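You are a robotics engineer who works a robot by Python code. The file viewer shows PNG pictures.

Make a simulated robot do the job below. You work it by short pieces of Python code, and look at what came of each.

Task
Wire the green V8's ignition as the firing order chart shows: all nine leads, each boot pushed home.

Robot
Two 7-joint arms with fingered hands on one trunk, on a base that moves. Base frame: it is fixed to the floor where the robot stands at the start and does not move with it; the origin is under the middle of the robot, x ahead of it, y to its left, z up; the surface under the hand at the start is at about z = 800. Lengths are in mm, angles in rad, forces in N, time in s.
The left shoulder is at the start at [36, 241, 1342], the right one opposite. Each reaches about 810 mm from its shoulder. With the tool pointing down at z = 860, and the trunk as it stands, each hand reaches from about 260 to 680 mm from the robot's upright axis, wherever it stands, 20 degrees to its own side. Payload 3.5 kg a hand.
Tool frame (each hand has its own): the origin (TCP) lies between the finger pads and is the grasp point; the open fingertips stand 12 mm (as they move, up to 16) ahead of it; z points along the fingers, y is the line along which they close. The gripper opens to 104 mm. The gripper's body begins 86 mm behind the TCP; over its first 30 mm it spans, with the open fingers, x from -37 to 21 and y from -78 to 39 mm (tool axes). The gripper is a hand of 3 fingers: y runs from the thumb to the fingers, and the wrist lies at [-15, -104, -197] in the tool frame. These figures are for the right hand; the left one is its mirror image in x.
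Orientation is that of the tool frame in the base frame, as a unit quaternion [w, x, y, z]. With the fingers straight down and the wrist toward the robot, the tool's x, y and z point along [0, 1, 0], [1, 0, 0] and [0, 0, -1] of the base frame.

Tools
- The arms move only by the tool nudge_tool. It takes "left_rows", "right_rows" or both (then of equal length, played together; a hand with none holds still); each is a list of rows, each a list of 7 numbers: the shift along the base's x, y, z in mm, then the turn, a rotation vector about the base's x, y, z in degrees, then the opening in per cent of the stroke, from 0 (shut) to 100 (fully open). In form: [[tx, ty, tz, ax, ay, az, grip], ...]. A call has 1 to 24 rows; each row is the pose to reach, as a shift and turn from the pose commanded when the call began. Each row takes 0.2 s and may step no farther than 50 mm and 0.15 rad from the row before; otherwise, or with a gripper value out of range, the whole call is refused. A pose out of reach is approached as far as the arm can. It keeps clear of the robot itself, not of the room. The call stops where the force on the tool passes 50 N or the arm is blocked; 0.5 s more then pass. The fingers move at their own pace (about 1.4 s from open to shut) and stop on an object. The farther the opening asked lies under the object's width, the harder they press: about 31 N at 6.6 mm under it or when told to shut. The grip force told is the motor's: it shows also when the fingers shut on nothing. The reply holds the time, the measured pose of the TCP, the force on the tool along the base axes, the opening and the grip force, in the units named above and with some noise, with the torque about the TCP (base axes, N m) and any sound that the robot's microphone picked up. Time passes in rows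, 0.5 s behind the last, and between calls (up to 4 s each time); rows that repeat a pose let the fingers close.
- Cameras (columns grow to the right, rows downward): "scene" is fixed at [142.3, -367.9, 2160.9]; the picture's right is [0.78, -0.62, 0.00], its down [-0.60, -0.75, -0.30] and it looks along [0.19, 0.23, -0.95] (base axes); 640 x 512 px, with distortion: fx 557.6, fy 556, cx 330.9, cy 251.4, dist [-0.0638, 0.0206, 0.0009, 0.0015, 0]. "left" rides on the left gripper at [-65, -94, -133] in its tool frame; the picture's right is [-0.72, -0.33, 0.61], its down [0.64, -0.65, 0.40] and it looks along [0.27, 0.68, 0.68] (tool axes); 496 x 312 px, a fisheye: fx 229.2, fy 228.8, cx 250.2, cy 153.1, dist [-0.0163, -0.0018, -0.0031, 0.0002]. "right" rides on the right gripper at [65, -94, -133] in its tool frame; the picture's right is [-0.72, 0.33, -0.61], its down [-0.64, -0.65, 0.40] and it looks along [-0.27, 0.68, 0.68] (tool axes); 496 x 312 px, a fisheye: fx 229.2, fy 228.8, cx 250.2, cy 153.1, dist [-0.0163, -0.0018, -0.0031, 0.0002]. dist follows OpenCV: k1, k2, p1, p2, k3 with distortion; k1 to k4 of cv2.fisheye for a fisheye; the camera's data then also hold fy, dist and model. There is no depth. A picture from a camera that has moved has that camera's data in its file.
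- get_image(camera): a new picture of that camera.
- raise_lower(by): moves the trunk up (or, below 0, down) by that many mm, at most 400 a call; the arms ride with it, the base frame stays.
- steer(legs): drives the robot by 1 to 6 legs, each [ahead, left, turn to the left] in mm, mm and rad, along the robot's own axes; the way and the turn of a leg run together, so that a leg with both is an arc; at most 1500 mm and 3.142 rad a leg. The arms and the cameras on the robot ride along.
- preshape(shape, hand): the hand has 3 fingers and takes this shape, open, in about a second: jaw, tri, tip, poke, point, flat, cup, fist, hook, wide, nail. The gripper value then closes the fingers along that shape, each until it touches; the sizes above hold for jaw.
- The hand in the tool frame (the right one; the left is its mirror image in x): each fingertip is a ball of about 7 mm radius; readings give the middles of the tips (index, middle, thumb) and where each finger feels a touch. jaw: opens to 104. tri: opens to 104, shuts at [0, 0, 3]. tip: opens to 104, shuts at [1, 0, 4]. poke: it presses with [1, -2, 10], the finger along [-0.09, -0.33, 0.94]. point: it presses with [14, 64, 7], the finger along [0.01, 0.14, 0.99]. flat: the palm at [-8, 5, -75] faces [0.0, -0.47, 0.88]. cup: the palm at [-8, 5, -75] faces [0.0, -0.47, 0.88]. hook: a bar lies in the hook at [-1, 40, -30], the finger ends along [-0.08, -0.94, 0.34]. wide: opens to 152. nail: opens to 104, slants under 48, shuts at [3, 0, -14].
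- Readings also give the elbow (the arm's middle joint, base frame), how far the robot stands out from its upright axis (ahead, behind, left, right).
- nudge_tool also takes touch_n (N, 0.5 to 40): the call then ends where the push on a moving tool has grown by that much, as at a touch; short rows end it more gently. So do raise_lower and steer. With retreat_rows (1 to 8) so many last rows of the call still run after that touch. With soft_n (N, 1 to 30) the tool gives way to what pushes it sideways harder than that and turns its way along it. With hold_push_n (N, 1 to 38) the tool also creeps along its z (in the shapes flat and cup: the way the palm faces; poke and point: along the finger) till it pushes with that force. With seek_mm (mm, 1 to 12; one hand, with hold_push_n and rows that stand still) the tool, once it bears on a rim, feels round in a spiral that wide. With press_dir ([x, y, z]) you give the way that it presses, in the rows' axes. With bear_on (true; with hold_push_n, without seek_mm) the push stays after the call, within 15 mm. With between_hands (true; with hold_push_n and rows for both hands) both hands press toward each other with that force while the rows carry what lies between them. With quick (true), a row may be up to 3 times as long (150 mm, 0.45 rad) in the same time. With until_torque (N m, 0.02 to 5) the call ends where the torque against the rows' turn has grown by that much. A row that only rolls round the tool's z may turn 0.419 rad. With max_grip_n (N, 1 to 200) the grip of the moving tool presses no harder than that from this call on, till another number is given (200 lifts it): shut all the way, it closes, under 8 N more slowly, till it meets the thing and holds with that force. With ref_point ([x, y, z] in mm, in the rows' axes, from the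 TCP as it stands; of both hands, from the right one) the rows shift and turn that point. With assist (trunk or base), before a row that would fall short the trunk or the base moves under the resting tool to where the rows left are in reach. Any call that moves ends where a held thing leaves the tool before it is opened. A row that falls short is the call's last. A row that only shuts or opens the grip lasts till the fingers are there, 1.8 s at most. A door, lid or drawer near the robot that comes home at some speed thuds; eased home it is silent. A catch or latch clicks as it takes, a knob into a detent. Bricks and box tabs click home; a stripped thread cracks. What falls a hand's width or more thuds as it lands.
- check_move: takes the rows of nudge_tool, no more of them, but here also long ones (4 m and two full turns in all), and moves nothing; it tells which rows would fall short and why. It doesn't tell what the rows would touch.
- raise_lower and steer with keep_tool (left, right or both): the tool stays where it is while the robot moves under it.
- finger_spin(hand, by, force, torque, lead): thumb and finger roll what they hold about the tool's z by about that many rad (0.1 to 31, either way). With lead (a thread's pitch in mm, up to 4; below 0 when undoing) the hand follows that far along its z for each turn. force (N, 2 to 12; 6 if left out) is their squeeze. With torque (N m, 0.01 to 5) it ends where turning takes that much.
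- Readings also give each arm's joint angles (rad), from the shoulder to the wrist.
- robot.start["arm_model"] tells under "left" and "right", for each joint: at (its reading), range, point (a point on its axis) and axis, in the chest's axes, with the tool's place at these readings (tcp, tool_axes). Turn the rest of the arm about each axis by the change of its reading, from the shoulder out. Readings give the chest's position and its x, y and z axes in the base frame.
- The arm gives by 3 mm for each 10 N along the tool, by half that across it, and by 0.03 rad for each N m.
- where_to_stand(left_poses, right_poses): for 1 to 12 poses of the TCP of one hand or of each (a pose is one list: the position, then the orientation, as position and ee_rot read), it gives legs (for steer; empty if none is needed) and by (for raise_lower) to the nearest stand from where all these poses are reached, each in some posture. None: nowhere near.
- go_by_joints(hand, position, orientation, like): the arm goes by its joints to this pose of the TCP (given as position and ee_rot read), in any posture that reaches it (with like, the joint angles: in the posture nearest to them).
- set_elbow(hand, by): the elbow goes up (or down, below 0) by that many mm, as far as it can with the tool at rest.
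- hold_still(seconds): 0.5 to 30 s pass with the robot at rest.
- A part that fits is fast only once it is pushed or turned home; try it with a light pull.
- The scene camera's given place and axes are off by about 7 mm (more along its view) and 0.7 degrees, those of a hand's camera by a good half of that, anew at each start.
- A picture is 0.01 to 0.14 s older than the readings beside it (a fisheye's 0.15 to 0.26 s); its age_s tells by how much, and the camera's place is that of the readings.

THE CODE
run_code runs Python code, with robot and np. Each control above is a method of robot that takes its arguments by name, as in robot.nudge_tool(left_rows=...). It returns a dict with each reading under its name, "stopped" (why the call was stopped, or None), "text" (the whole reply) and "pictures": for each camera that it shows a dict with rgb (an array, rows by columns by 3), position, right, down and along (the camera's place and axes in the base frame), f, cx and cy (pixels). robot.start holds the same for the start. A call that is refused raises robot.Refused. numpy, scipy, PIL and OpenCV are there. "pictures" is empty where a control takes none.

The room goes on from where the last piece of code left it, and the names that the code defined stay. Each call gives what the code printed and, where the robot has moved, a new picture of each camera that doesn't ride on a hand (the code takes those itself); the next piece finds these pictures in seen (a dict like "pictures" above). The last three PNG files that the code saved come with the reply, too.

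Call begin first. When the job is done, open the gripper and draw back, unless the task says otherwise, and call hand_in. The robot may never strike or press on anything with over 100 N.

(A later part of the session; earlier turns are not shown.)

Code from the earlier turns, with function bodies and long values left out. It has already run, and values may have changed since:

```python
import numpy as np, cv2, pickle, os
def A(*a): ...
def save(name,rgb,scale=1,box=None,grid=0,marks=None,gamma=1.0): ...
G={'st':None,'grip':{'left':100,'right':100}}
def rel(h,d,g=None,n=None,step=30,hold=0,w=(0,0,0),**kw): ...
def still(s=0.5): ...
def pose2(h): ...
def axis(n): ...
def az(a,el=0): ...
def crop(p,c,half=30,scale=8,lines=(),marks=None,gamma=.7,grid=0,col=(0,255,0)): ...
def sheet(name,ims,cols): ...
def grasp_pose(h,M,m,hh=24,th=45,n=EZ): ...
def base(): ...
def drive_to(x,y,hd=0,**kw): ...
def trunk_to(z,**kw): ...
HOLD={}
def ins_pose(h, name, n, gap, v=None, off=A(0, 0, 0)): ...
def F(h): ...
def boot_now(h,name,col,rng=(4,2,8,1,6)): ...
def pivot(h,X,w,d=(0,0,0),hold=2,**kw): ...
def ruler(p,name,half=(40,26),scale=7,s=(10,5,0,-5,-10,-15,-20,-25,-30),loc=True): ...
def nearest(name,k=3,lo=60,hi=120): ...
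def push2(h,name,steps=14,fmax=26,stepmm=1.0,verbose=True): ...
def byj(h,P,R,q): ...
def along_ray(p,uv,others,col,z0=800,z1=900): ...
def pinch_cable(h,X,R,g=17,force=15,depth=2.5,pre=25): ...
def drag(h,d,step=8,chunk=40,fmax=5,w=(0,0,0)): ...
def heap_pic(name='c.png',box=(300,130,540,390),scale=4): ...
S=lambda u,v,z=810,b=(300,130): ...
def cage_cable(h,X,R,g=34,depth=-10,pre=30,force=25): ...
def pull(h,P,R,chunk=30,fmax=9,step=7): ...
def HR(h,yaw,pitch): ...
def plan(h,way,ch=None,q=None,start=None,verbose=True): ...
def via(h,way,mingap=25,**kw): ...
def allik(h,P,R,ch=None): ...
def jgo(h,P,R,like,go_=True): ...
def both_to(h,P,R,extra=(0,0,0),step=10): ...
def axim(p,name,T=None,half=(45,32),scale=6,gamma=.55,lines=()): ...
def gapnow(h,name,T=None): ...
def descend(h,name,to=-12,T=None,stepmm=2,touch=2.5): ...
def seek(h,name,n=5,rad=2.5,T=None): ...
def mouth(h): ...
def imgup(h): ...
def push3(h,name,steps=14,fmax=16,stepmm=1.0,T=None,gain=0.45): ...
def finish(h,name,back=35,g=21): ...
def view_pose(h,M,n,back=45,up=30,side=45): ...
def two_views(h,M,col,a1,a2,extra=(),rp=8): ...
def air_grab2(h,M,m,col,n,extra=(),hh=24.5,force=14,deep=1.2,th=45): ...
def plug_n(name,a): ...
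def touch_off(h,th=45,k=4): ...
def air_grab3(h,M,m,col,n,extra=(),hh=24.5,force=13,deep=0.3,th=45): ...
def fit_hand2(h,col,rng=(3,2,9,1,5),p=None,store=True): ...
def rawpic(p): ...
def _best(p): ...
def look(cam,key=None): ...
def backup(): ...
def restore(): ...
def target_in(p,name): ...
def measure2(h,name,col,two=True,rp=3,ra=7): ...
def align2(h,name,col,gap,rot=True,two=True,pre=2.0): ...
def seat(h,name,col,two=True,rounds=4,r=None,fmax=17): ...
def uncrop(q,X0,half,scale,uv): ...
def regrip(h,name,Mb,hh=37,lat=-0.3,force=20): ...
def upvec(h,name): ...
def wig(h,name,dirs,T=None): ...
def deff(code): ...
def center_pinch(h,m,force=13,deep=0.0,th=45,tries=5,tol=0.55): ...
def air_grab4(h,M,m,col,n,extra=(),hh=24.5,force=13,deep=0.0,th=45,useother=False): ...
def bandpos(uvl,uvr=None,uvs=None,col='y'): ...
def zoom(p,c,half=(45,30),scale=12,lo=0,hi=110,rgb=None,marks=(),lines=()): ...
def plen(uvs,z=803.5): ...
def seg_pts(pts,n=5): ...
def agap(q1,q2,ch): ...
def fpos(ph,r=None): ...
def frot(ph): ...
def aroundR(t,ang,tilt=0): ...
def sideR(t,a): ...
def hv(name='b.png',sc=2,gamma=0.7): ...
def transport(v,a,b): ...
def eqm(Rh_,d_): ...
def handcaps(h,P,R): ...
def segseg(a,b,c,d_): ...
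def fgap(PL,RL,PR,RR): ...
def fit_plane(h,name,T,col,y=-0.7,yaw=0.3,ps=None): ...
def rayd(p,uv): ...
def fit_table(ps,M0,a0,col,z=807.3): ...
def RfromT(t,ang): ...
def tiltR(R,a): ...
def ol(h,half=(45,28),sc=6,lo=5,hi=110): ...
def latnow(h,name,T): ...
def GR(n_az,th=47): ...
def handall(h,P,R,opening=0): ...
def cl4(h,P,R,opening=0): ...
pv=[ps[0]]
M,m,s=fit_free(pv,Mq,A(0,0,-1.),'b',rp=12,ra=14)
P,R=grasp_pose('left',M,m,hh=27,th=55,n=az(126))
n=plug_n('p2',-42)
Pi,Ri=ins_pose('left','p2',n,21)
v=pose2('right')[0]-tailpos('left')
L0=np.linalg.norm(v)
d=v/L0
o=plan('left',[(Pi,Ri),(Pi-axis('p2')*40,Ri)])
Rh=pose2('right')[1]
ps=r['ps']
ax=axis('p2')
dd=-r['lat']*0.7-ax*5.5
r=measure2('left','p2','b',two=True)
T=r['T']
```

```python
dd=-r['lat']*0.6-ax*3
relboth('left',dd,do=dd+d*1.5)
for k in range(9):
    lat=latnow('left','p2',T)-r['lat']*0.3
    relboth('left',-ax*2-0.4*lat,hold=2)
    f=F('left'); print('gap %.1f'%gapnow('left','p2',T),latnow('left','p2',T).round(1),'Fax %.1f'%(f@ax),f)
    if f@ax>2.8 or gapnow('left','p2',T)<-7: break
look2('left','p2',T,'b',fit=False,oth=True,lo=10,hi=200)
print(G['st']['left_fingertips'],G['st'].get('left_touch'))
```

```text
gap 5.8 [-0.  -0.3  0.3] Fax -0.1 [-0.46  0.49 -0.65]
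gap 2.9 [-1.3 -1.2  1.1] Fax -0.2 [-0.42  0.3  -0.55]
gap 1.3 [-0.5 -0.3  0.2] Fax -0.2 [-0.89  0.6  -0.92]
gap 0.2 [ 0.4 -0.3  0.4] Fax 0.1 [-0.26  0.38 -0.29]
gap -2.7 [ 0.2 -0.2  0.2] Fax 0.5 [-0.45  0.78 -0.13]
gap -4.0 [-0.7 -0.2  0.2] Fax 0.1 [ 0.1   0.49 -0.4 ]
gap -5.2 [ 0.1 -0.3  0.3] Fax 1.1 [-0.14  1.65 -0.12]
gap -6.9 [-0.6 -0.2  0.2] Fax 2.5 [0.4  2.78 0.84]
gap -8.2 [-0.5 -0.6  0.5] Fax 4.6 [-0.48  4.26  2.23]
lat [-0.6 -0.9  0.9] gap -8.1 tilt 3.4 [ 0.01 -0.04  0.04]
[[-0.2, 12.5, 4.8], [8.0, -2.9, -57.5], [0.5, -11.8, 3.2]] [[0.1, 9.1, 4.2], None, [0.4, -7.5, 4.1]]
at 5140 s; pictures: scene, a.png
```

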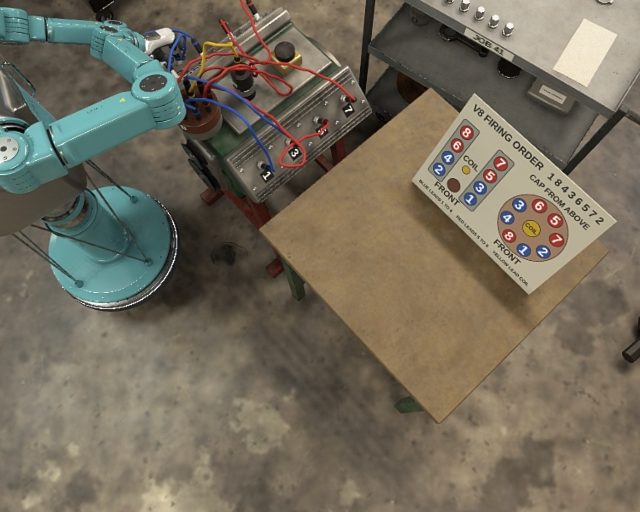

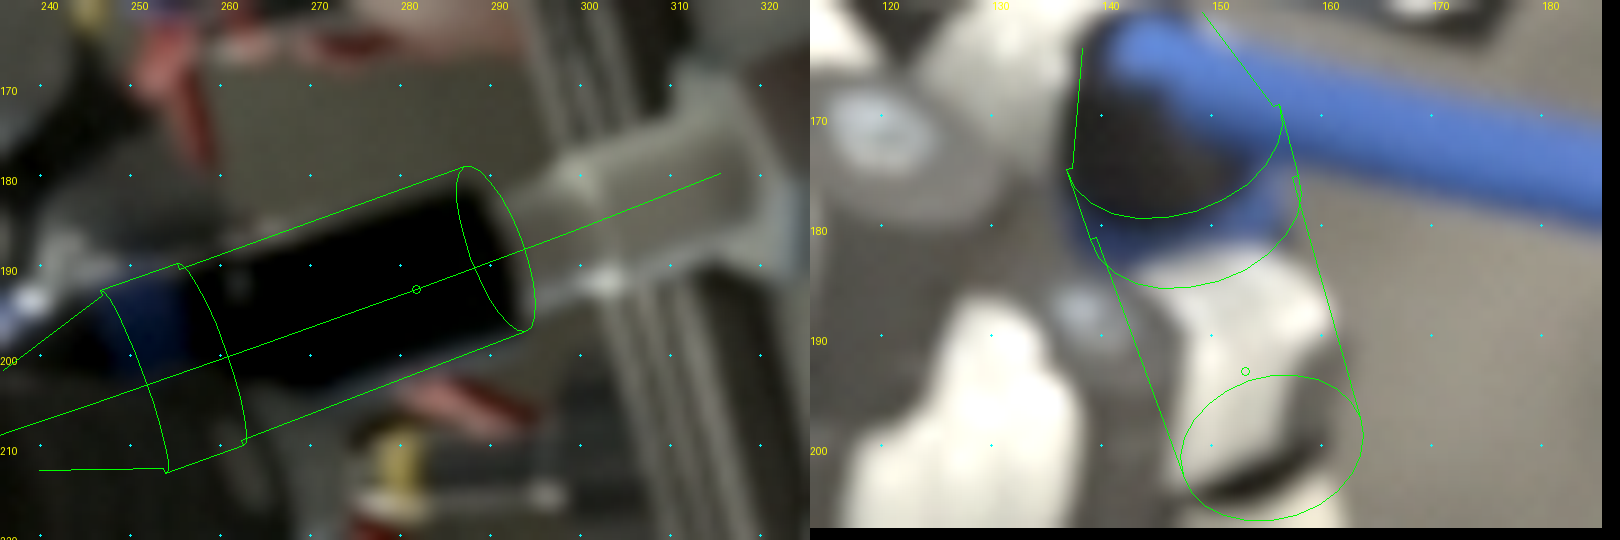

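```python
rel('right',d*1.5-ax*3,hold=2); print(F('left'),F('right'))
push3('left','p2',steps=7,fmax=7.5,T=T)
look2('left','p2',T,'b',fit=False,oth=True,lo=10,hi=200)
print(G['st']['left_fingertips'],G['st'].get('left_touch'),F('left'),F('right'))
```

```text
[0.3  3.08 3.33] [-0.55  0.33  0.09]
 1 gap -8.6 [ 0.4  0.4 -0.3] F 5.3 [ 0.2 -0.2  0.2]  7.3 [0.5, -11.8, 3.2]
 2 gap -8.7 [ 1.   0.3 -0.2] F 6.1 [ 0.3 -0.8  0.8]  9.0 [0.5, -11.8, 3.2]
 3 gap -10.2 [-0.  -0.2  0.2] F 4.3 [ 0.8 -0.2  0.2]  9.3 [0.4, -11.6, 3.4]
 4 gap -11.2 [ 1.3 -0.1  0.2] F 7.0 [-0.   0.5 -0.5]  8.9 [0.4, -11.6, 3.4]
 5 gap -11.5 [ 1.2  0.4 -0.3] F 8.4 [-0.6  0.1 -0.1]  8.9 [0.4, -11.6, 3.4]
lat [ 1.  -0.9  1. ] gap -11.3 tilt 3.5 [ 0.01 -0.04  0.04]
[[0.5, 12.5, 3.8], [8.0, -2.9, -57.5], [0.6, -13.6, 3.0]] [[0.3, 8.3, 4.2], None, [-0.1, -6.9, 3.9]] [-0.19  5.33  5.45] [-0.21 -0.25  0.26]
at 5145 s; pictures: scene, a.png
```

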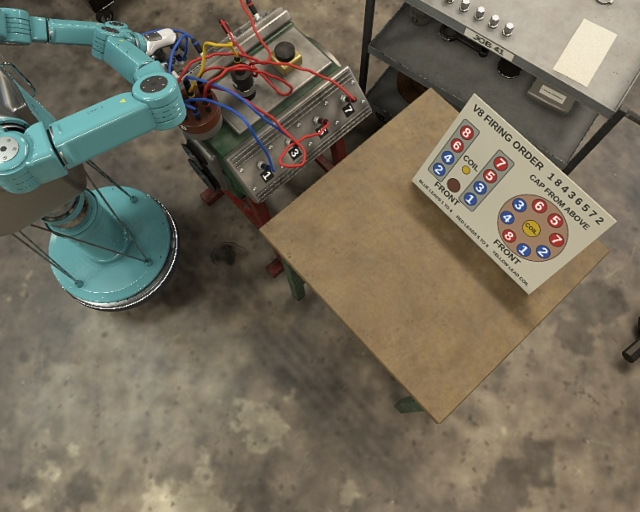

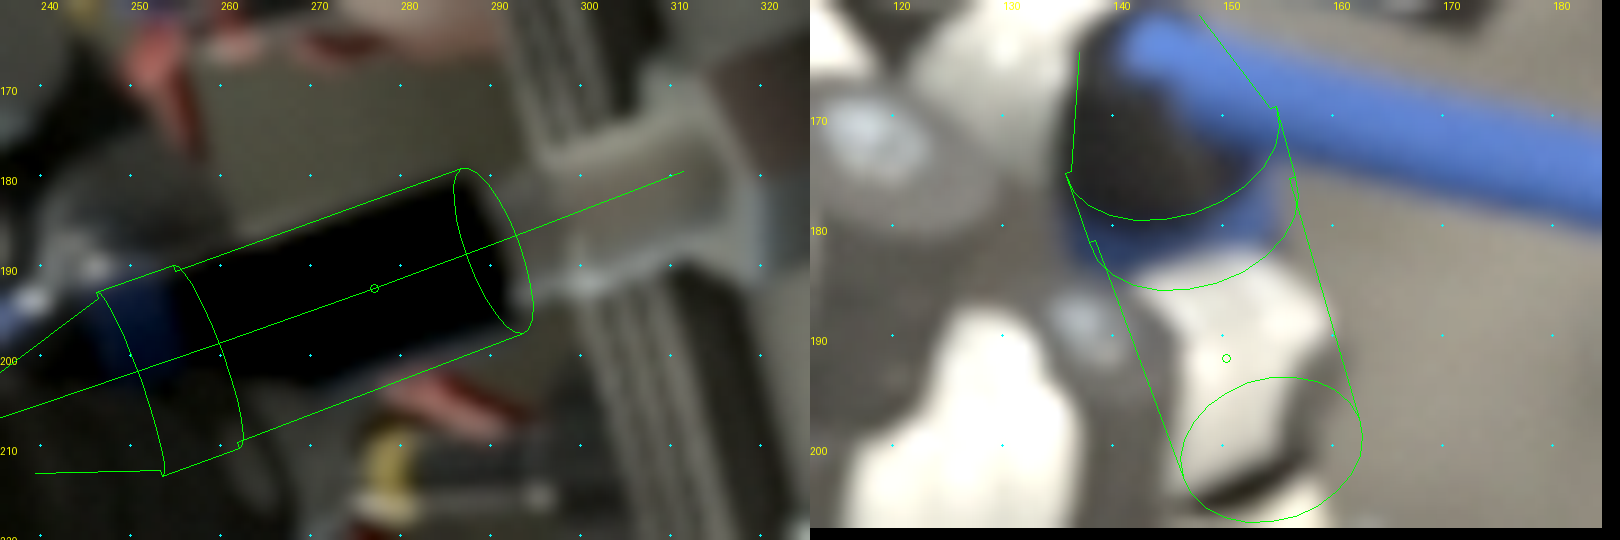

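```python
regrip2('left','p2','b',T,n,th=53,g=19)
im,p=ol('left',sc=9,hi=160); sheet('a.png',[im],1)
print(F('left'),F('right'))
```

```text
free boot: gap -10.6 lat [ 1.5 -2.1  2.2] tilt 2.3 [ 0.01 -0.04 -0.05]
open [-0.1  0.1  0.6]
6 left w 11.5 gf 6.1 tips [[-0.9, 11.3, 4.2], [9.2, -3.2, -55.8], [-0.3, -14.4, 3.4]] touch [[-0.7, 7.3, 4.1], None, [-0.4, -9.1, 3.8]]
20 left w 9.0 gf 20.2 tips [[-0.9, 11.3, 4.2], [8.6, -2.4, -57.1], [-0.2, -14.3, 1.3]] touch [[-0.6, 6.5, 4.0], None, [0.3, -8.6, 2.8]]
(-0.9803917194914349, array([-0.46, -1.53,  1.49]))
[-0.41 -2.22  0.8 ] [-0.34  1.   -0.41]
at 5154 s; pictures: scene, a.png
```

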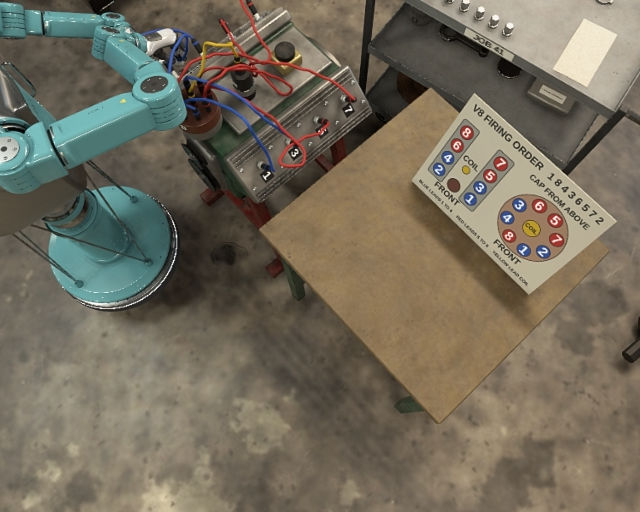

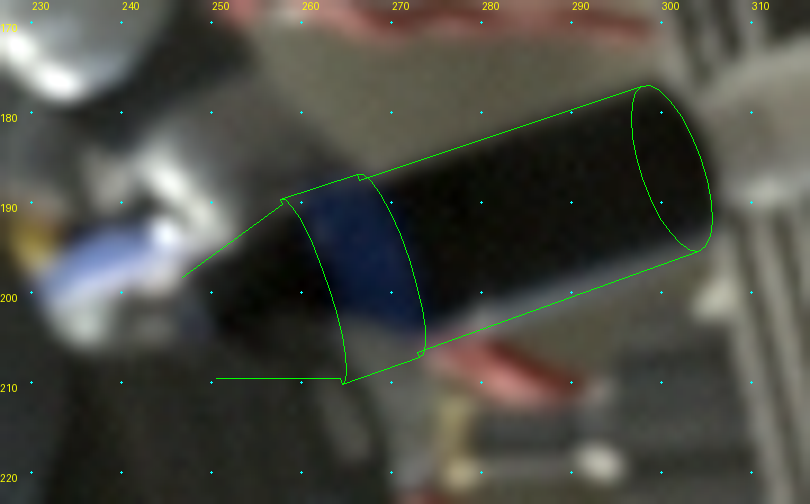

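```python
rel('left',A(-.2,-.7,.7)*0.9,hold=2); print(F('left'))
rel('right',-ax*3,hold=1)
o=push2('left','p2',steps=18,fmax=19.5); print(o)
sheet('a.png',[ruler(look('left'),'p2',loc=False)],1)
```

```text
[ 0.2  -2.52 -0.15]
 1 went -1.0 [-0.1 -0.7  0.7] F -0.5 [-0.3 -0.9  0.9]  8.5 20.1 [-0.2, -14.3, 1.3]
 2 went -0.3 [-0.8 -0.9  0.8] F 1.6 [ 0.1 -0.6  0.6]  8.5 19.8 [0.2, -13.8, 1.6]
 3 went 0.3 [-0.4 -0.8  0.8] F 3.6 [ 0.1 -0.8  0.8]  8.2 20.1 [0.9, -14.1, 2.9]
 4 went 0.6 [-0.6 -0.8  0.7] F 5.4 [-0.2 -0.6  0.6]  8.2 19.7 [0.9, -14.1, 2.9]
 5 went 0.6 [-0.6 -0.8  0.7] F 5.9 [-0.3 -0.8  0.8]  8.2 20.0 [0.9, -14.1, 2.9]
 6 went 0.5 [-0.7 -1.   0.9] F 7.7 [-0.5 -0.4  0.3]  8.2 20.6 [0.9, -14.1, 2.9]
 7 went 1.4 [-2.3 -0.4  0.3] F 10.1 [-0.3 -0.2  0.2]  7.8 19.6 [0.9, -14.1, 2.9]
 8 went 1.9 [-2.2 -0.2  0.1] F 11.5 [-0.7 -0.3  0.2]  7.7 19.7 [0.9, -14.1, 2.9]
 9 went 2.4 [-1.9 -0.4  0.3] F 13.1 [-0.9 -0.7  0.7]  7.7 19.7 [0.9, -14.1, 2.9]
10 went 2.7 [-2.8 -0.8  0.6] F 13.5 [-0.1 -0.5  0.5]  8.6 20.1 [1.4, -13.6, 2.0]
11 went 4.0 [-2.1  0.1 -0.2] F 15.4 [-0.4 -0.7  0.7]  8.7 20.0 [1.4, -13.6, 2.0]
12 went 5.6 [-1.6 -0.  -0.1] F 13.9 [-0.1 -0.7  0.7] snap 8.7 19.8 [-0.3, -13.8, 2.2]
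snap
at 5163 s; pictures: scene, a.png
```

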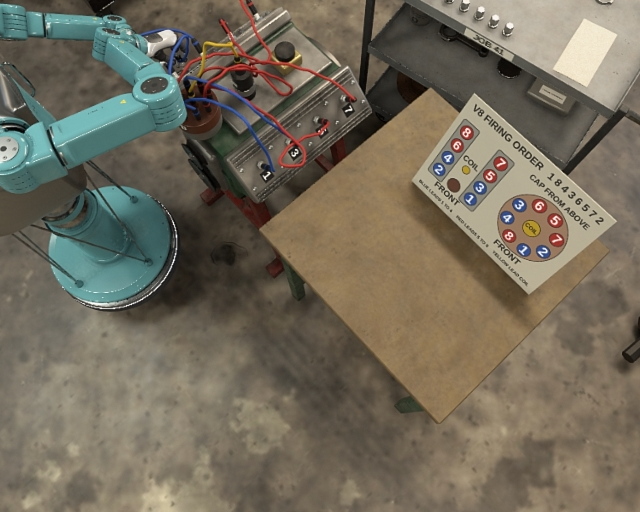

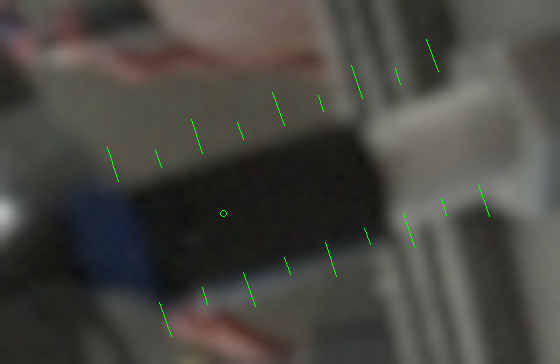

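```python
rel('right',-ax*3,hold=1)
o=push2('left','p2',steps=7,fmax=19.5); print(o)
finish2('left','p2',back=45,g=24)
still(0.5)
ps=hv()
sheet('a.png',[ruler(ps[0],'p2',loc=False),ruler(ps[0],'p4',loc=False),ruler(ps[1],'p2',loc=False),ruler(ps[1],'p4',loc=False)],2)
```

```text
1 went 0.4 [ 0.6  0.4 -0.4] F 11.1 [ 0.7 -1.1  1.2]  8.7 19.4 [-0.3, -13.8, 2.2]
 2 went 0.8 [ 0.9  0.1 -0.1] F 12.4 [ 0.4 -1.2  1.2]  8.9 20.0 [-0.3, -13.8, 2.2]
 3 went 1.1 [ 0.6  0.3 -0.3] F 14.3 [ 0.5 -1.5  1.6]  8.9 19.5 [-0.3, -13.8, 2.2]
 4 went 1.4 [ 0.7  0.5 -0.4] F 15.7 [-0.1 -1.4  1.4]  8.9 19.6 [-0.3, -13.8, 2.2]
 5 went 1.6 [ 0.5  0.6 -0.6] F 17.1 [-0.9 -1.3  1.3]  8.5 19.5 [1.2, -13.9, 1.7]
 6 went 3.1 [ 0.5  0.9 -0.9] F 17.5 [-2.3 -0.3  0.1]  8.1 19.8 [2.3, -14.4, 2.3]
 7 went 3.3 [ 0.7  1.  -1. ] F 19.5 [-1.4 -0.7  0.6]  8.6 19.5 [2.3, -14.4, 2.3]
None
home push 21.0
pull -2.0 
pull -3.0 
released None [-1.  -0.3 -0.5]
at 5181 s; pictures: scene, b.png, a.png
```

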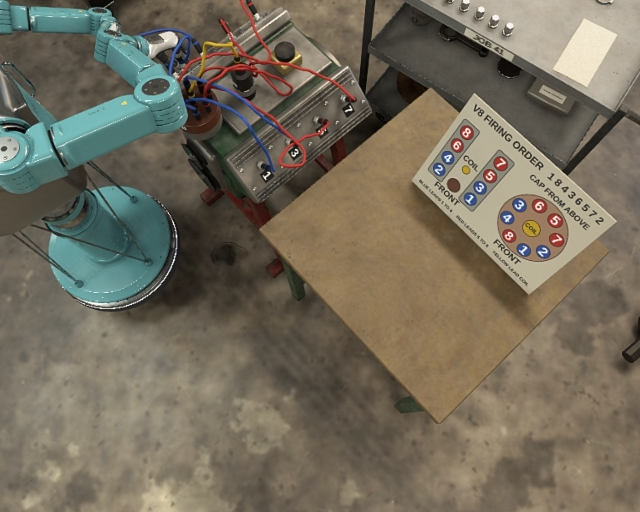

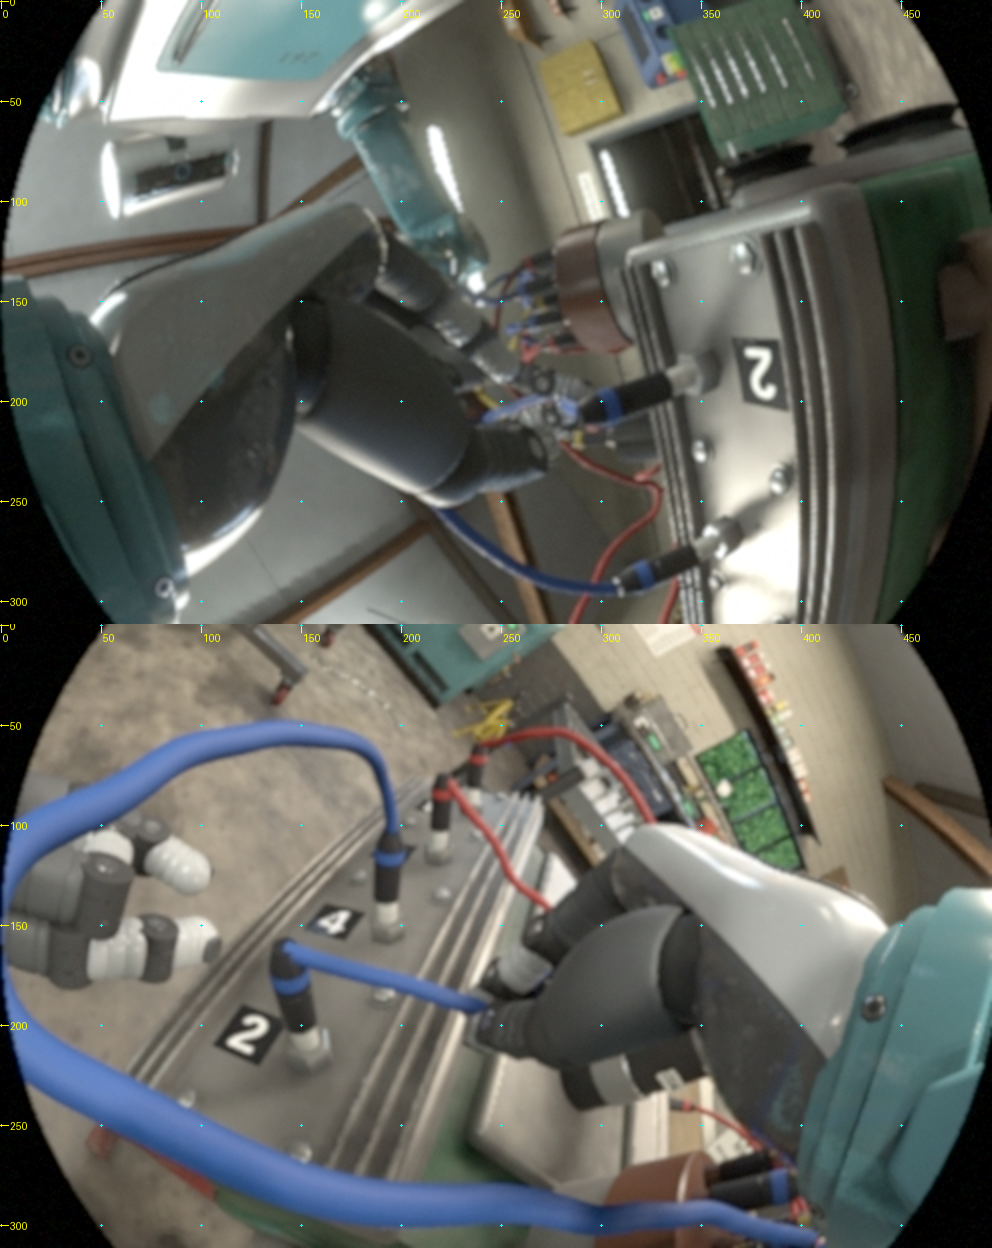

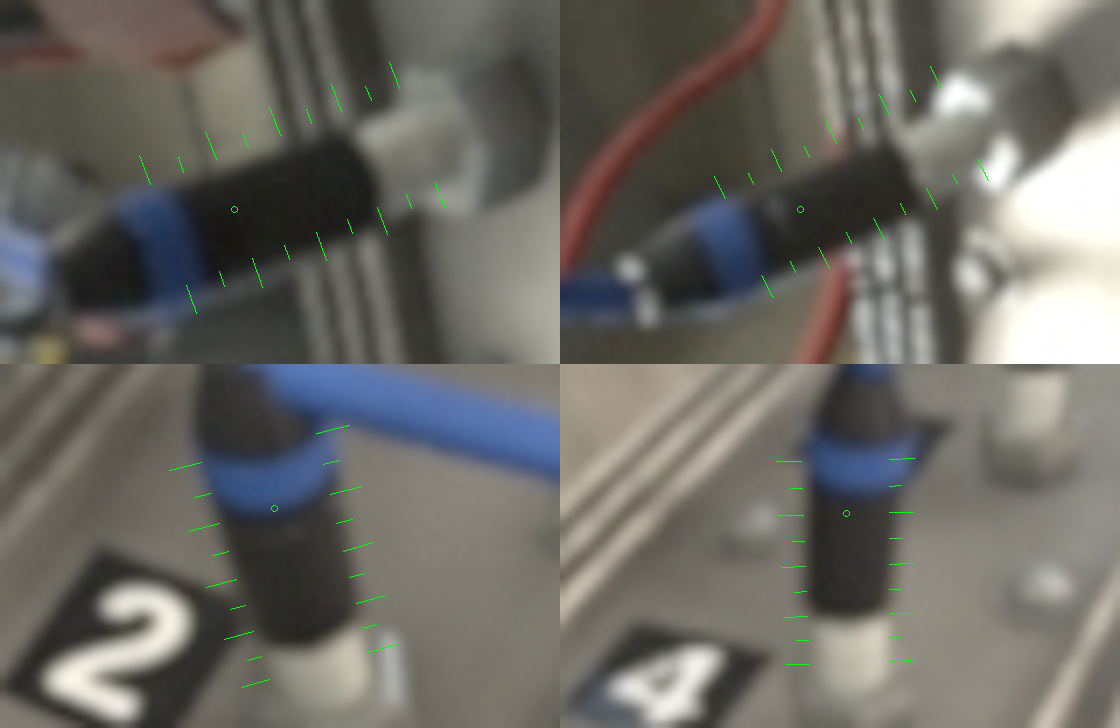

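```python
PL,RL=pose2('left')
rel('left',-RL[:,2]*70+A(0,25,0),step=18,touch_n=4); print(pose2('left')[0],F('left'))
rel('right',(0,0,0),g=50,hold=6,max_grip_n=200); print(F('right'))
ps=hv()
sc=look('scene'); save('a.png',sc['rgb'],4,box=(100,0,300,150),gamma=.8)
```

```text
[298.35 780.95 875.77] [ 0.  -0.1  0. ]
[-0.24  0.23 -0.27]
at 5188 s; pictures: scene, b.png, a.png
```

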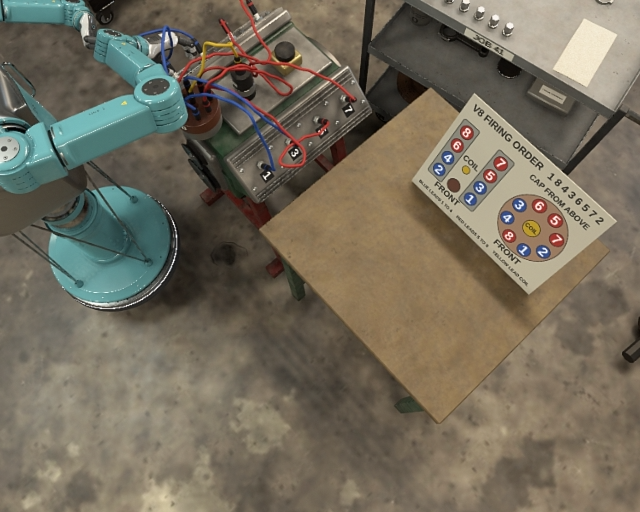

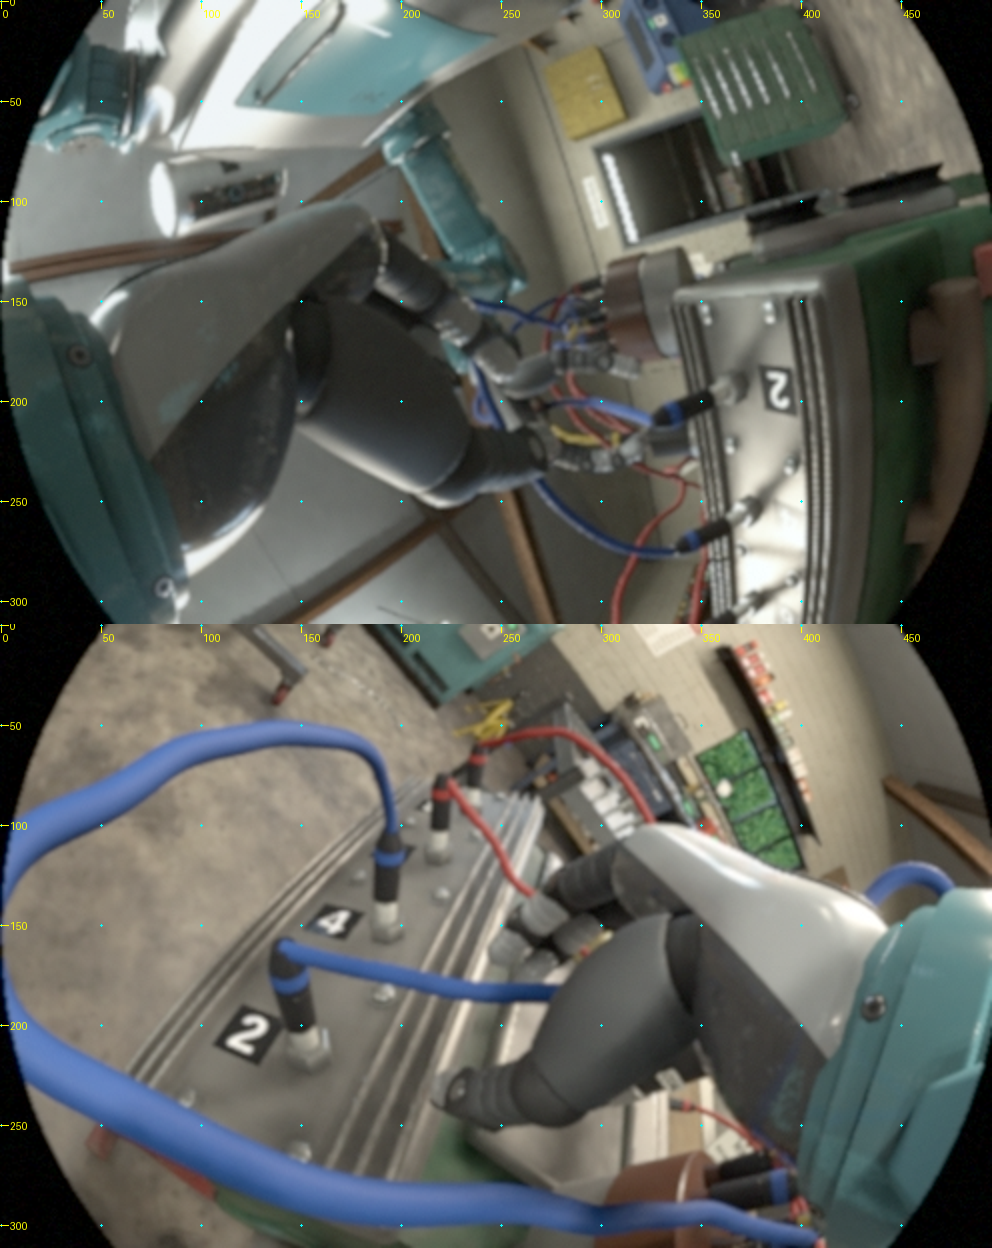

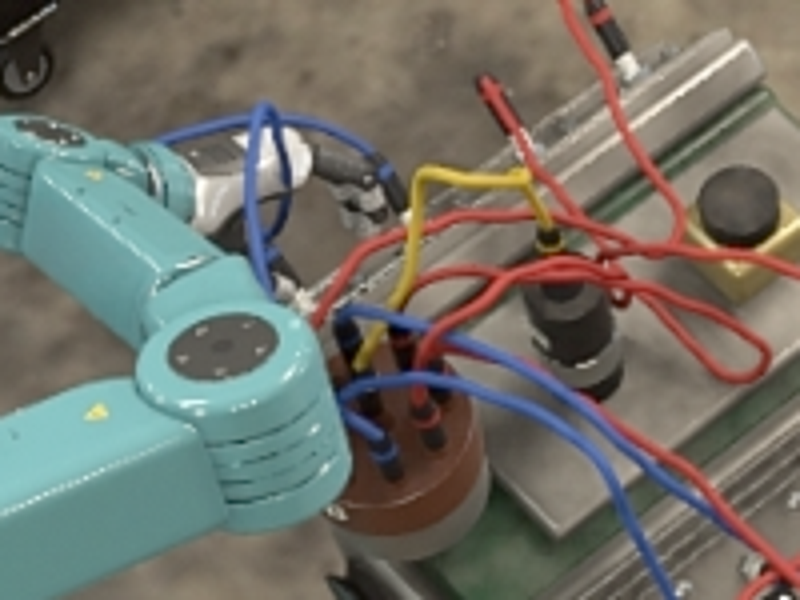

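```python
for i in range(4):
    rel('right',(0,11,20),step=8,hold=1,touch_n=4); print(F('right'))
rel('right',(0,25,70),step=14,touch_n=4); print(F('right'),pose2('right')[0],G['st']['right_joint angles'])
ps=hv()
```

```text
[-0.1 -0.6 -0.1]
[-0.3  0.1  0.7]
[ 0.9  0.6 -1.2]
[-0.5  0.2 -0.1]
[ 0.3 -0.2  0.6] [ 386.53  665.16 1057.02] [1.794, 0.037, -1.607, 1.728, 0.85, -1.703, 1.525]
at 5197 s; pictures: scene, b.png
```

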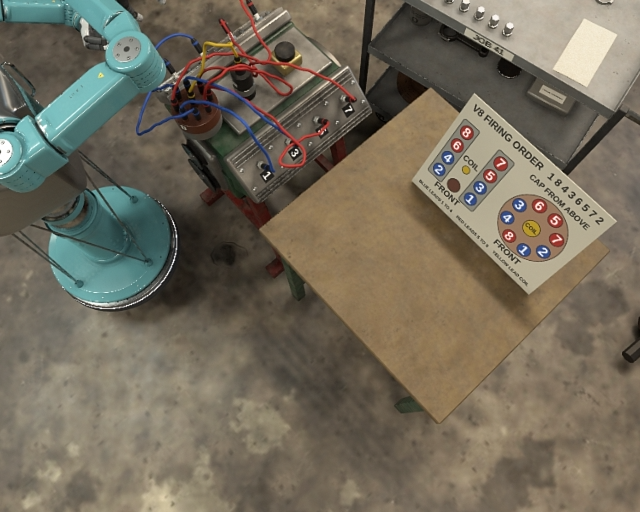

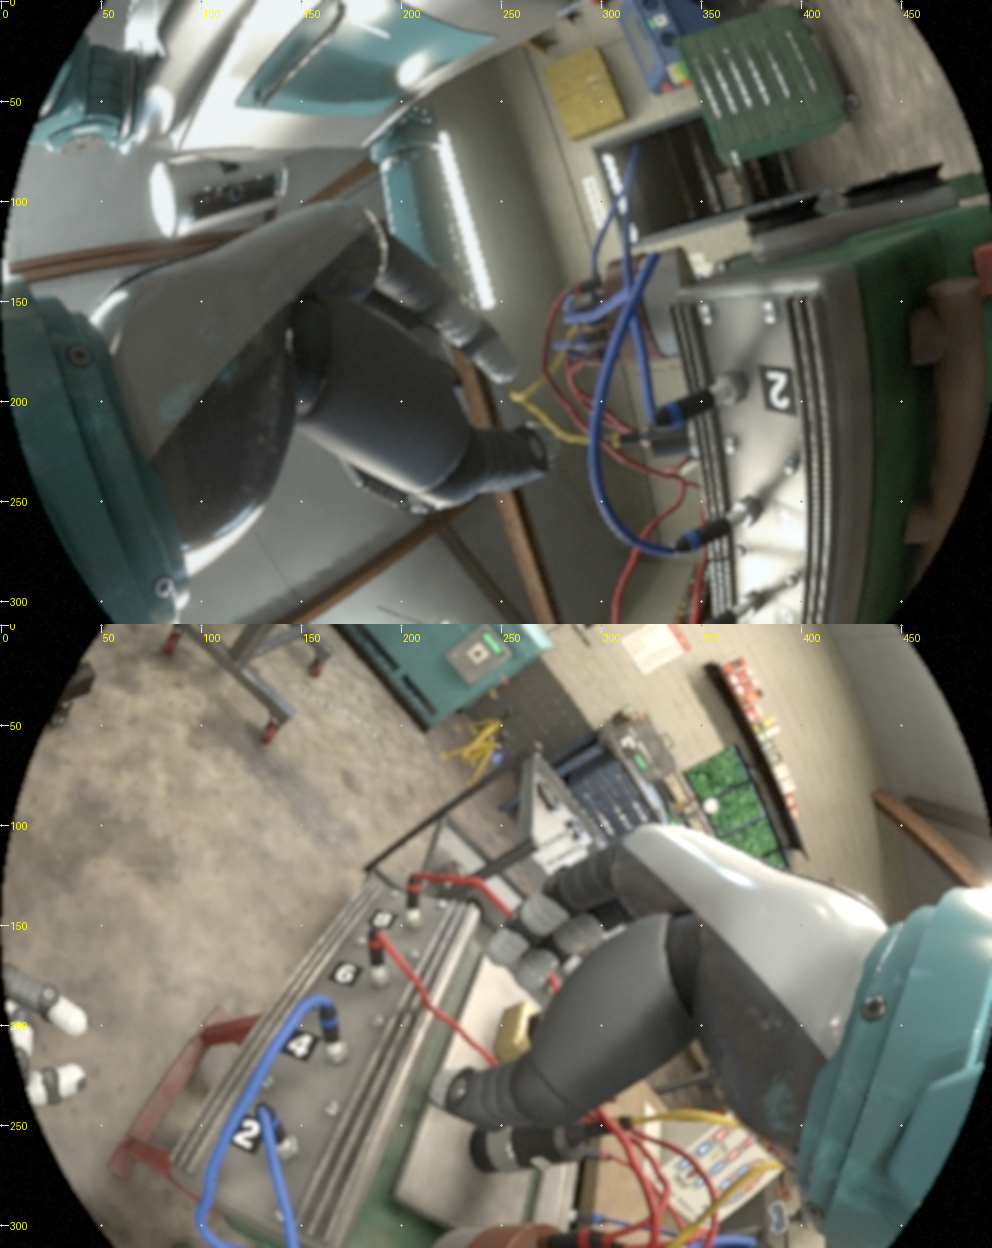

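```python
rel('left',(-10,50,30),step=20)
via('left',[(A(330,860,1050),GR(170,50))],step=20)
trunk_to(1400)
print(pose2('left')[0],pose2('right')[0],G['st']['left_joint angles'],G['st']['right_joint angles'])
via('right',[(A(330,560,1240),HR('right',0,5))],step=20)
still(1.0); ps=hv(); sc=look('scene'); save('a.png',sc['rgb'],4,box=(100,0,380,220),gamma=.8)
```

```text
left path: margin 0.21 clear 262 armgap 63 [ 0.3  1.5 -0.2  2.3 -1.4  0.6  1.7]
  off left 4.6 mm 0.2 deg
[ 327.04  858.66 1232.77] [ 385.62  664.66 1238.47] [0.49, 1.321, -0.44, 2.192, -1.424, 0.731, 1.679] [1.29, -0.037, -1.187, 1.611, 0.365, -1.871, 1.077]
right path: margin 0.13 clear 317 armgap 101 [ 1.5  0.5 -1.4  2.1  0.8 -1.8  1.5]
at 5207 s; pictures: scene, b.png, a.png
```

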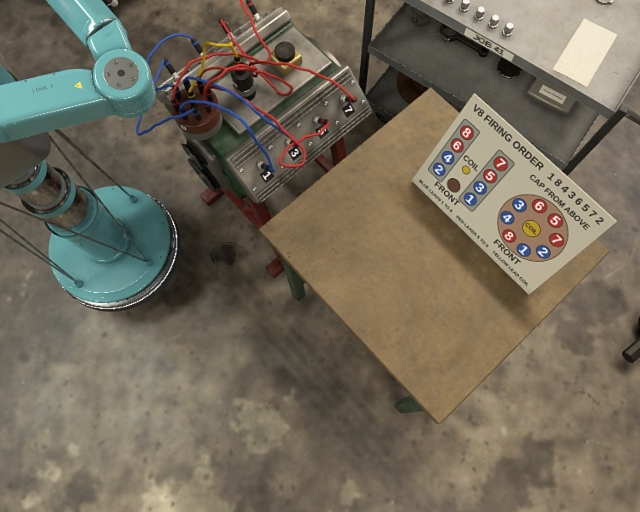

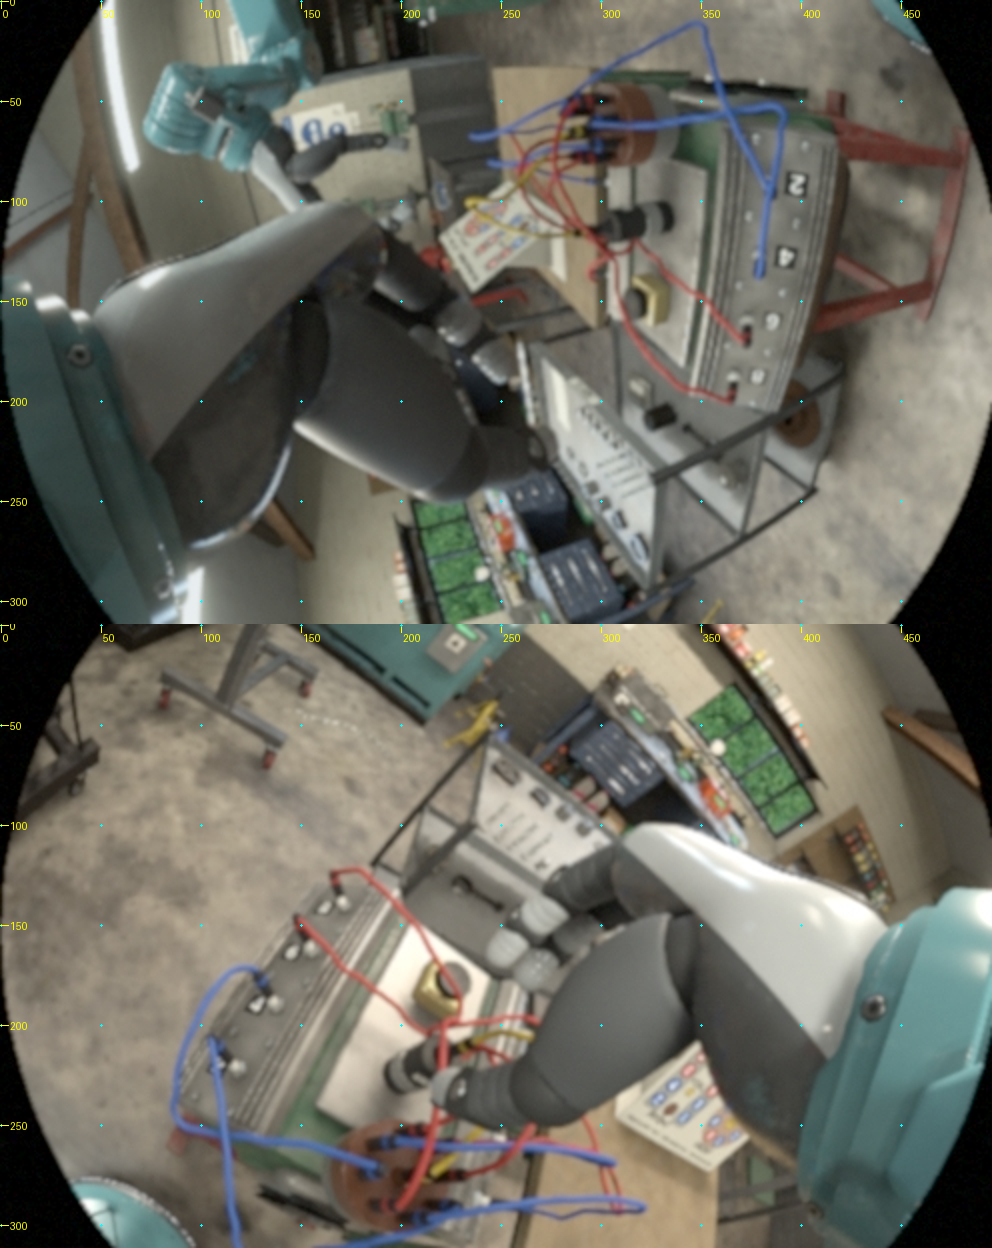

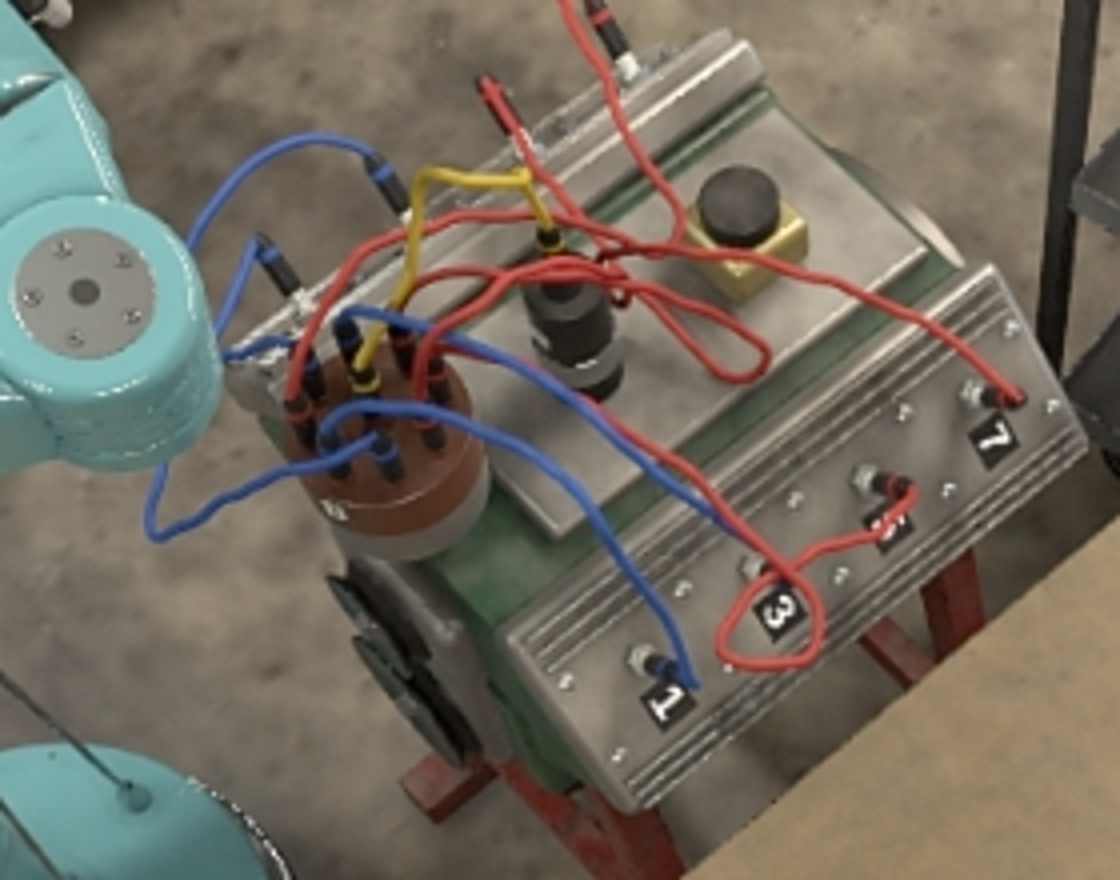

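```python
via('right',[(A(420,330,1300),HR('right',0,25))],step=22)
trunk_to(1340,keep_tool='both')
via('left',[(A(385,760,1120),GR(150,55)),(A(395,600,1080),GR(135,58))],step=16)
still(0.8); p=look('left'); print(p['position'],G['st']['left_joint angles'])
save('b.png',p['rgb'],2,gamma=.75,grid=50)
sheet('a.png',[ruler(p,k,half=(26,17),scale=10,s=(0,-10,-20),loc=False) for k in ('c4','c3','c6','c8','c0','coil')],3)
```

```text
right path: margin 0.30 clear 329 armgap 213 [ 1.5  1.2 -1.4  2.1  0.7 -1.1  1.1]
  off right 4.3 mm 0.4 deg
left path: margin 0.36 clear 189 armgap 296 [ 0.9  0.4 -0.9  1.5 -1.4  0.9  1. ]
[ 357.02  769.58 1094.46] [0.824, 0.415, -0.831, 1.525, -1.475, 1.007, 0.995]
at 5221 s; pictures: scene, b.png, a.png
```

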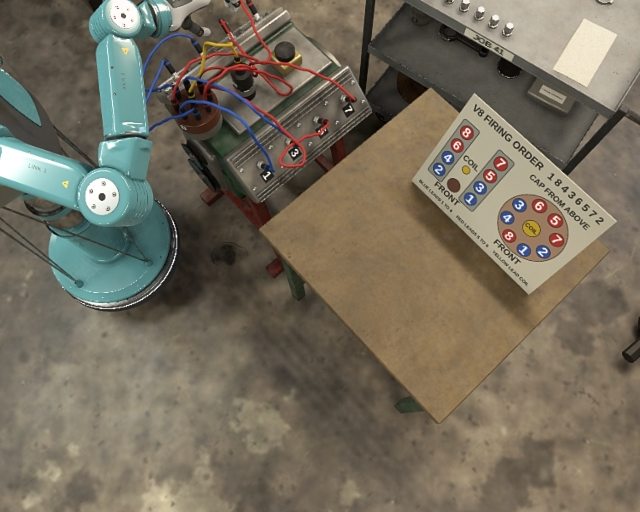

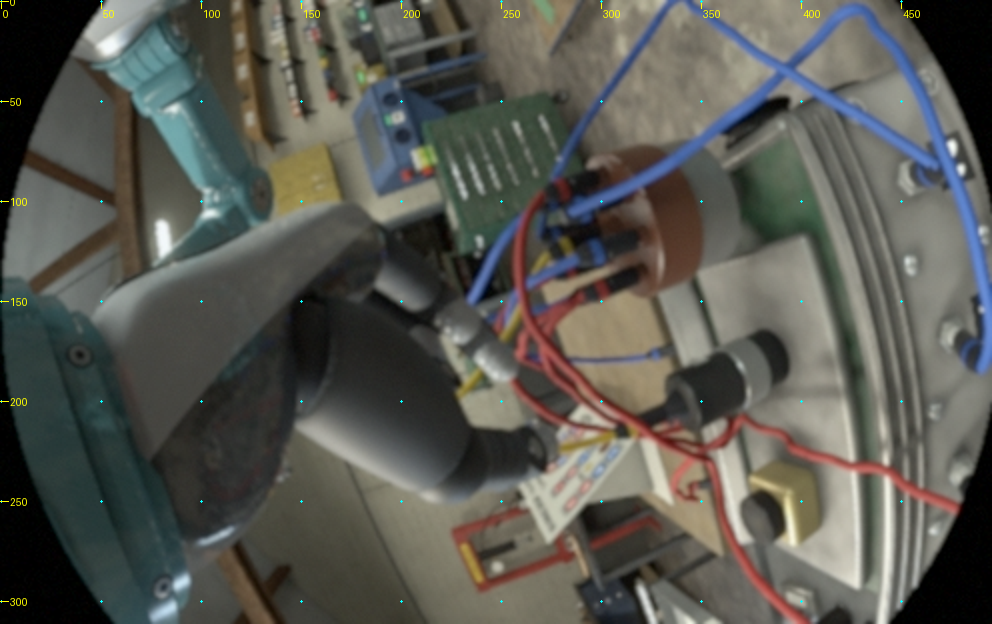

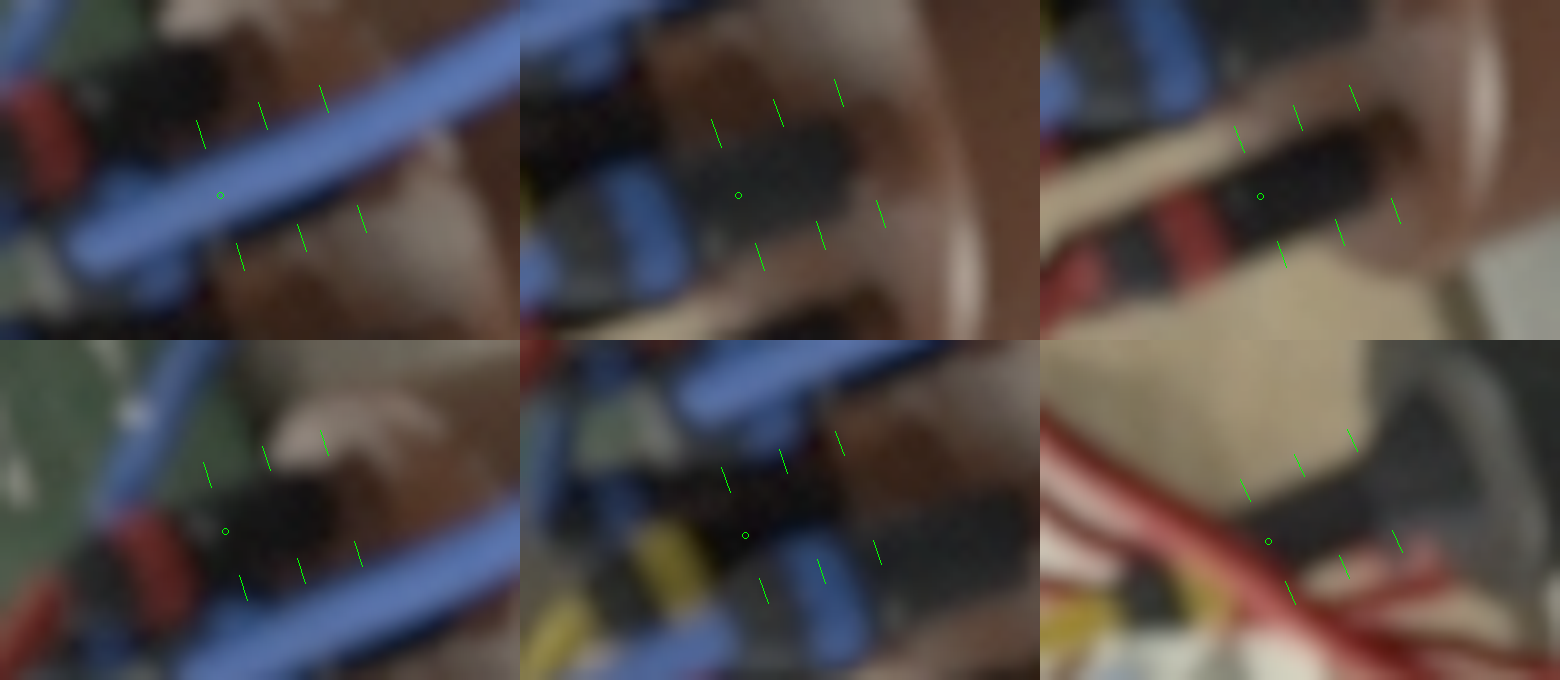

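```python
via('left',[(A(470,590,1100),GR(122,58))],step=14)
still(0.8); p1_=look('left'); print(p1_['position'])
ims=[ruler(p1_,k,half=(26,17),scale=10,s=(0,-10,-20),loc=False) for k in ('c4','c6','coil')]
via('left',[(A(400,740,1150),GR(150,55)),(A(380,830,1180),GR(175,50))],step=20)
trunk_to(1400)
drive_to(-110,280,0)
print(base(),pose2('left')[0],pose2('right')[0],G['st']['right_joint angles'])
sheet('a.png',ims,3)
ps=hv()
```

```text
left path: margin 0.51 clear 199 armgap 299 [ 1.2  0.1 -0.9  0.6 -1.2  1.4  0.5]
  off left 4.5 mm 0.0 deg
[ 468.79  758.01 1113.63]
left path: margin 0.40 clear 231 armgap 307 [ 0.9  1.2 -0.9  2.1 -1.7  0.7  2. ]
  off left 4.5 mm 0.4 deg
  off left 4.1 mm 0.1 deg
[-104.6  281.7   -0. ] [ 387.12  495.27 1240.36] [ 422.3    -0.5  1360.75] [1.131, 0.955, -0.632, 2.091, 0.74, -1.459, 0.78]
at 5234 s; pictures: scene, a.png, b.png
```

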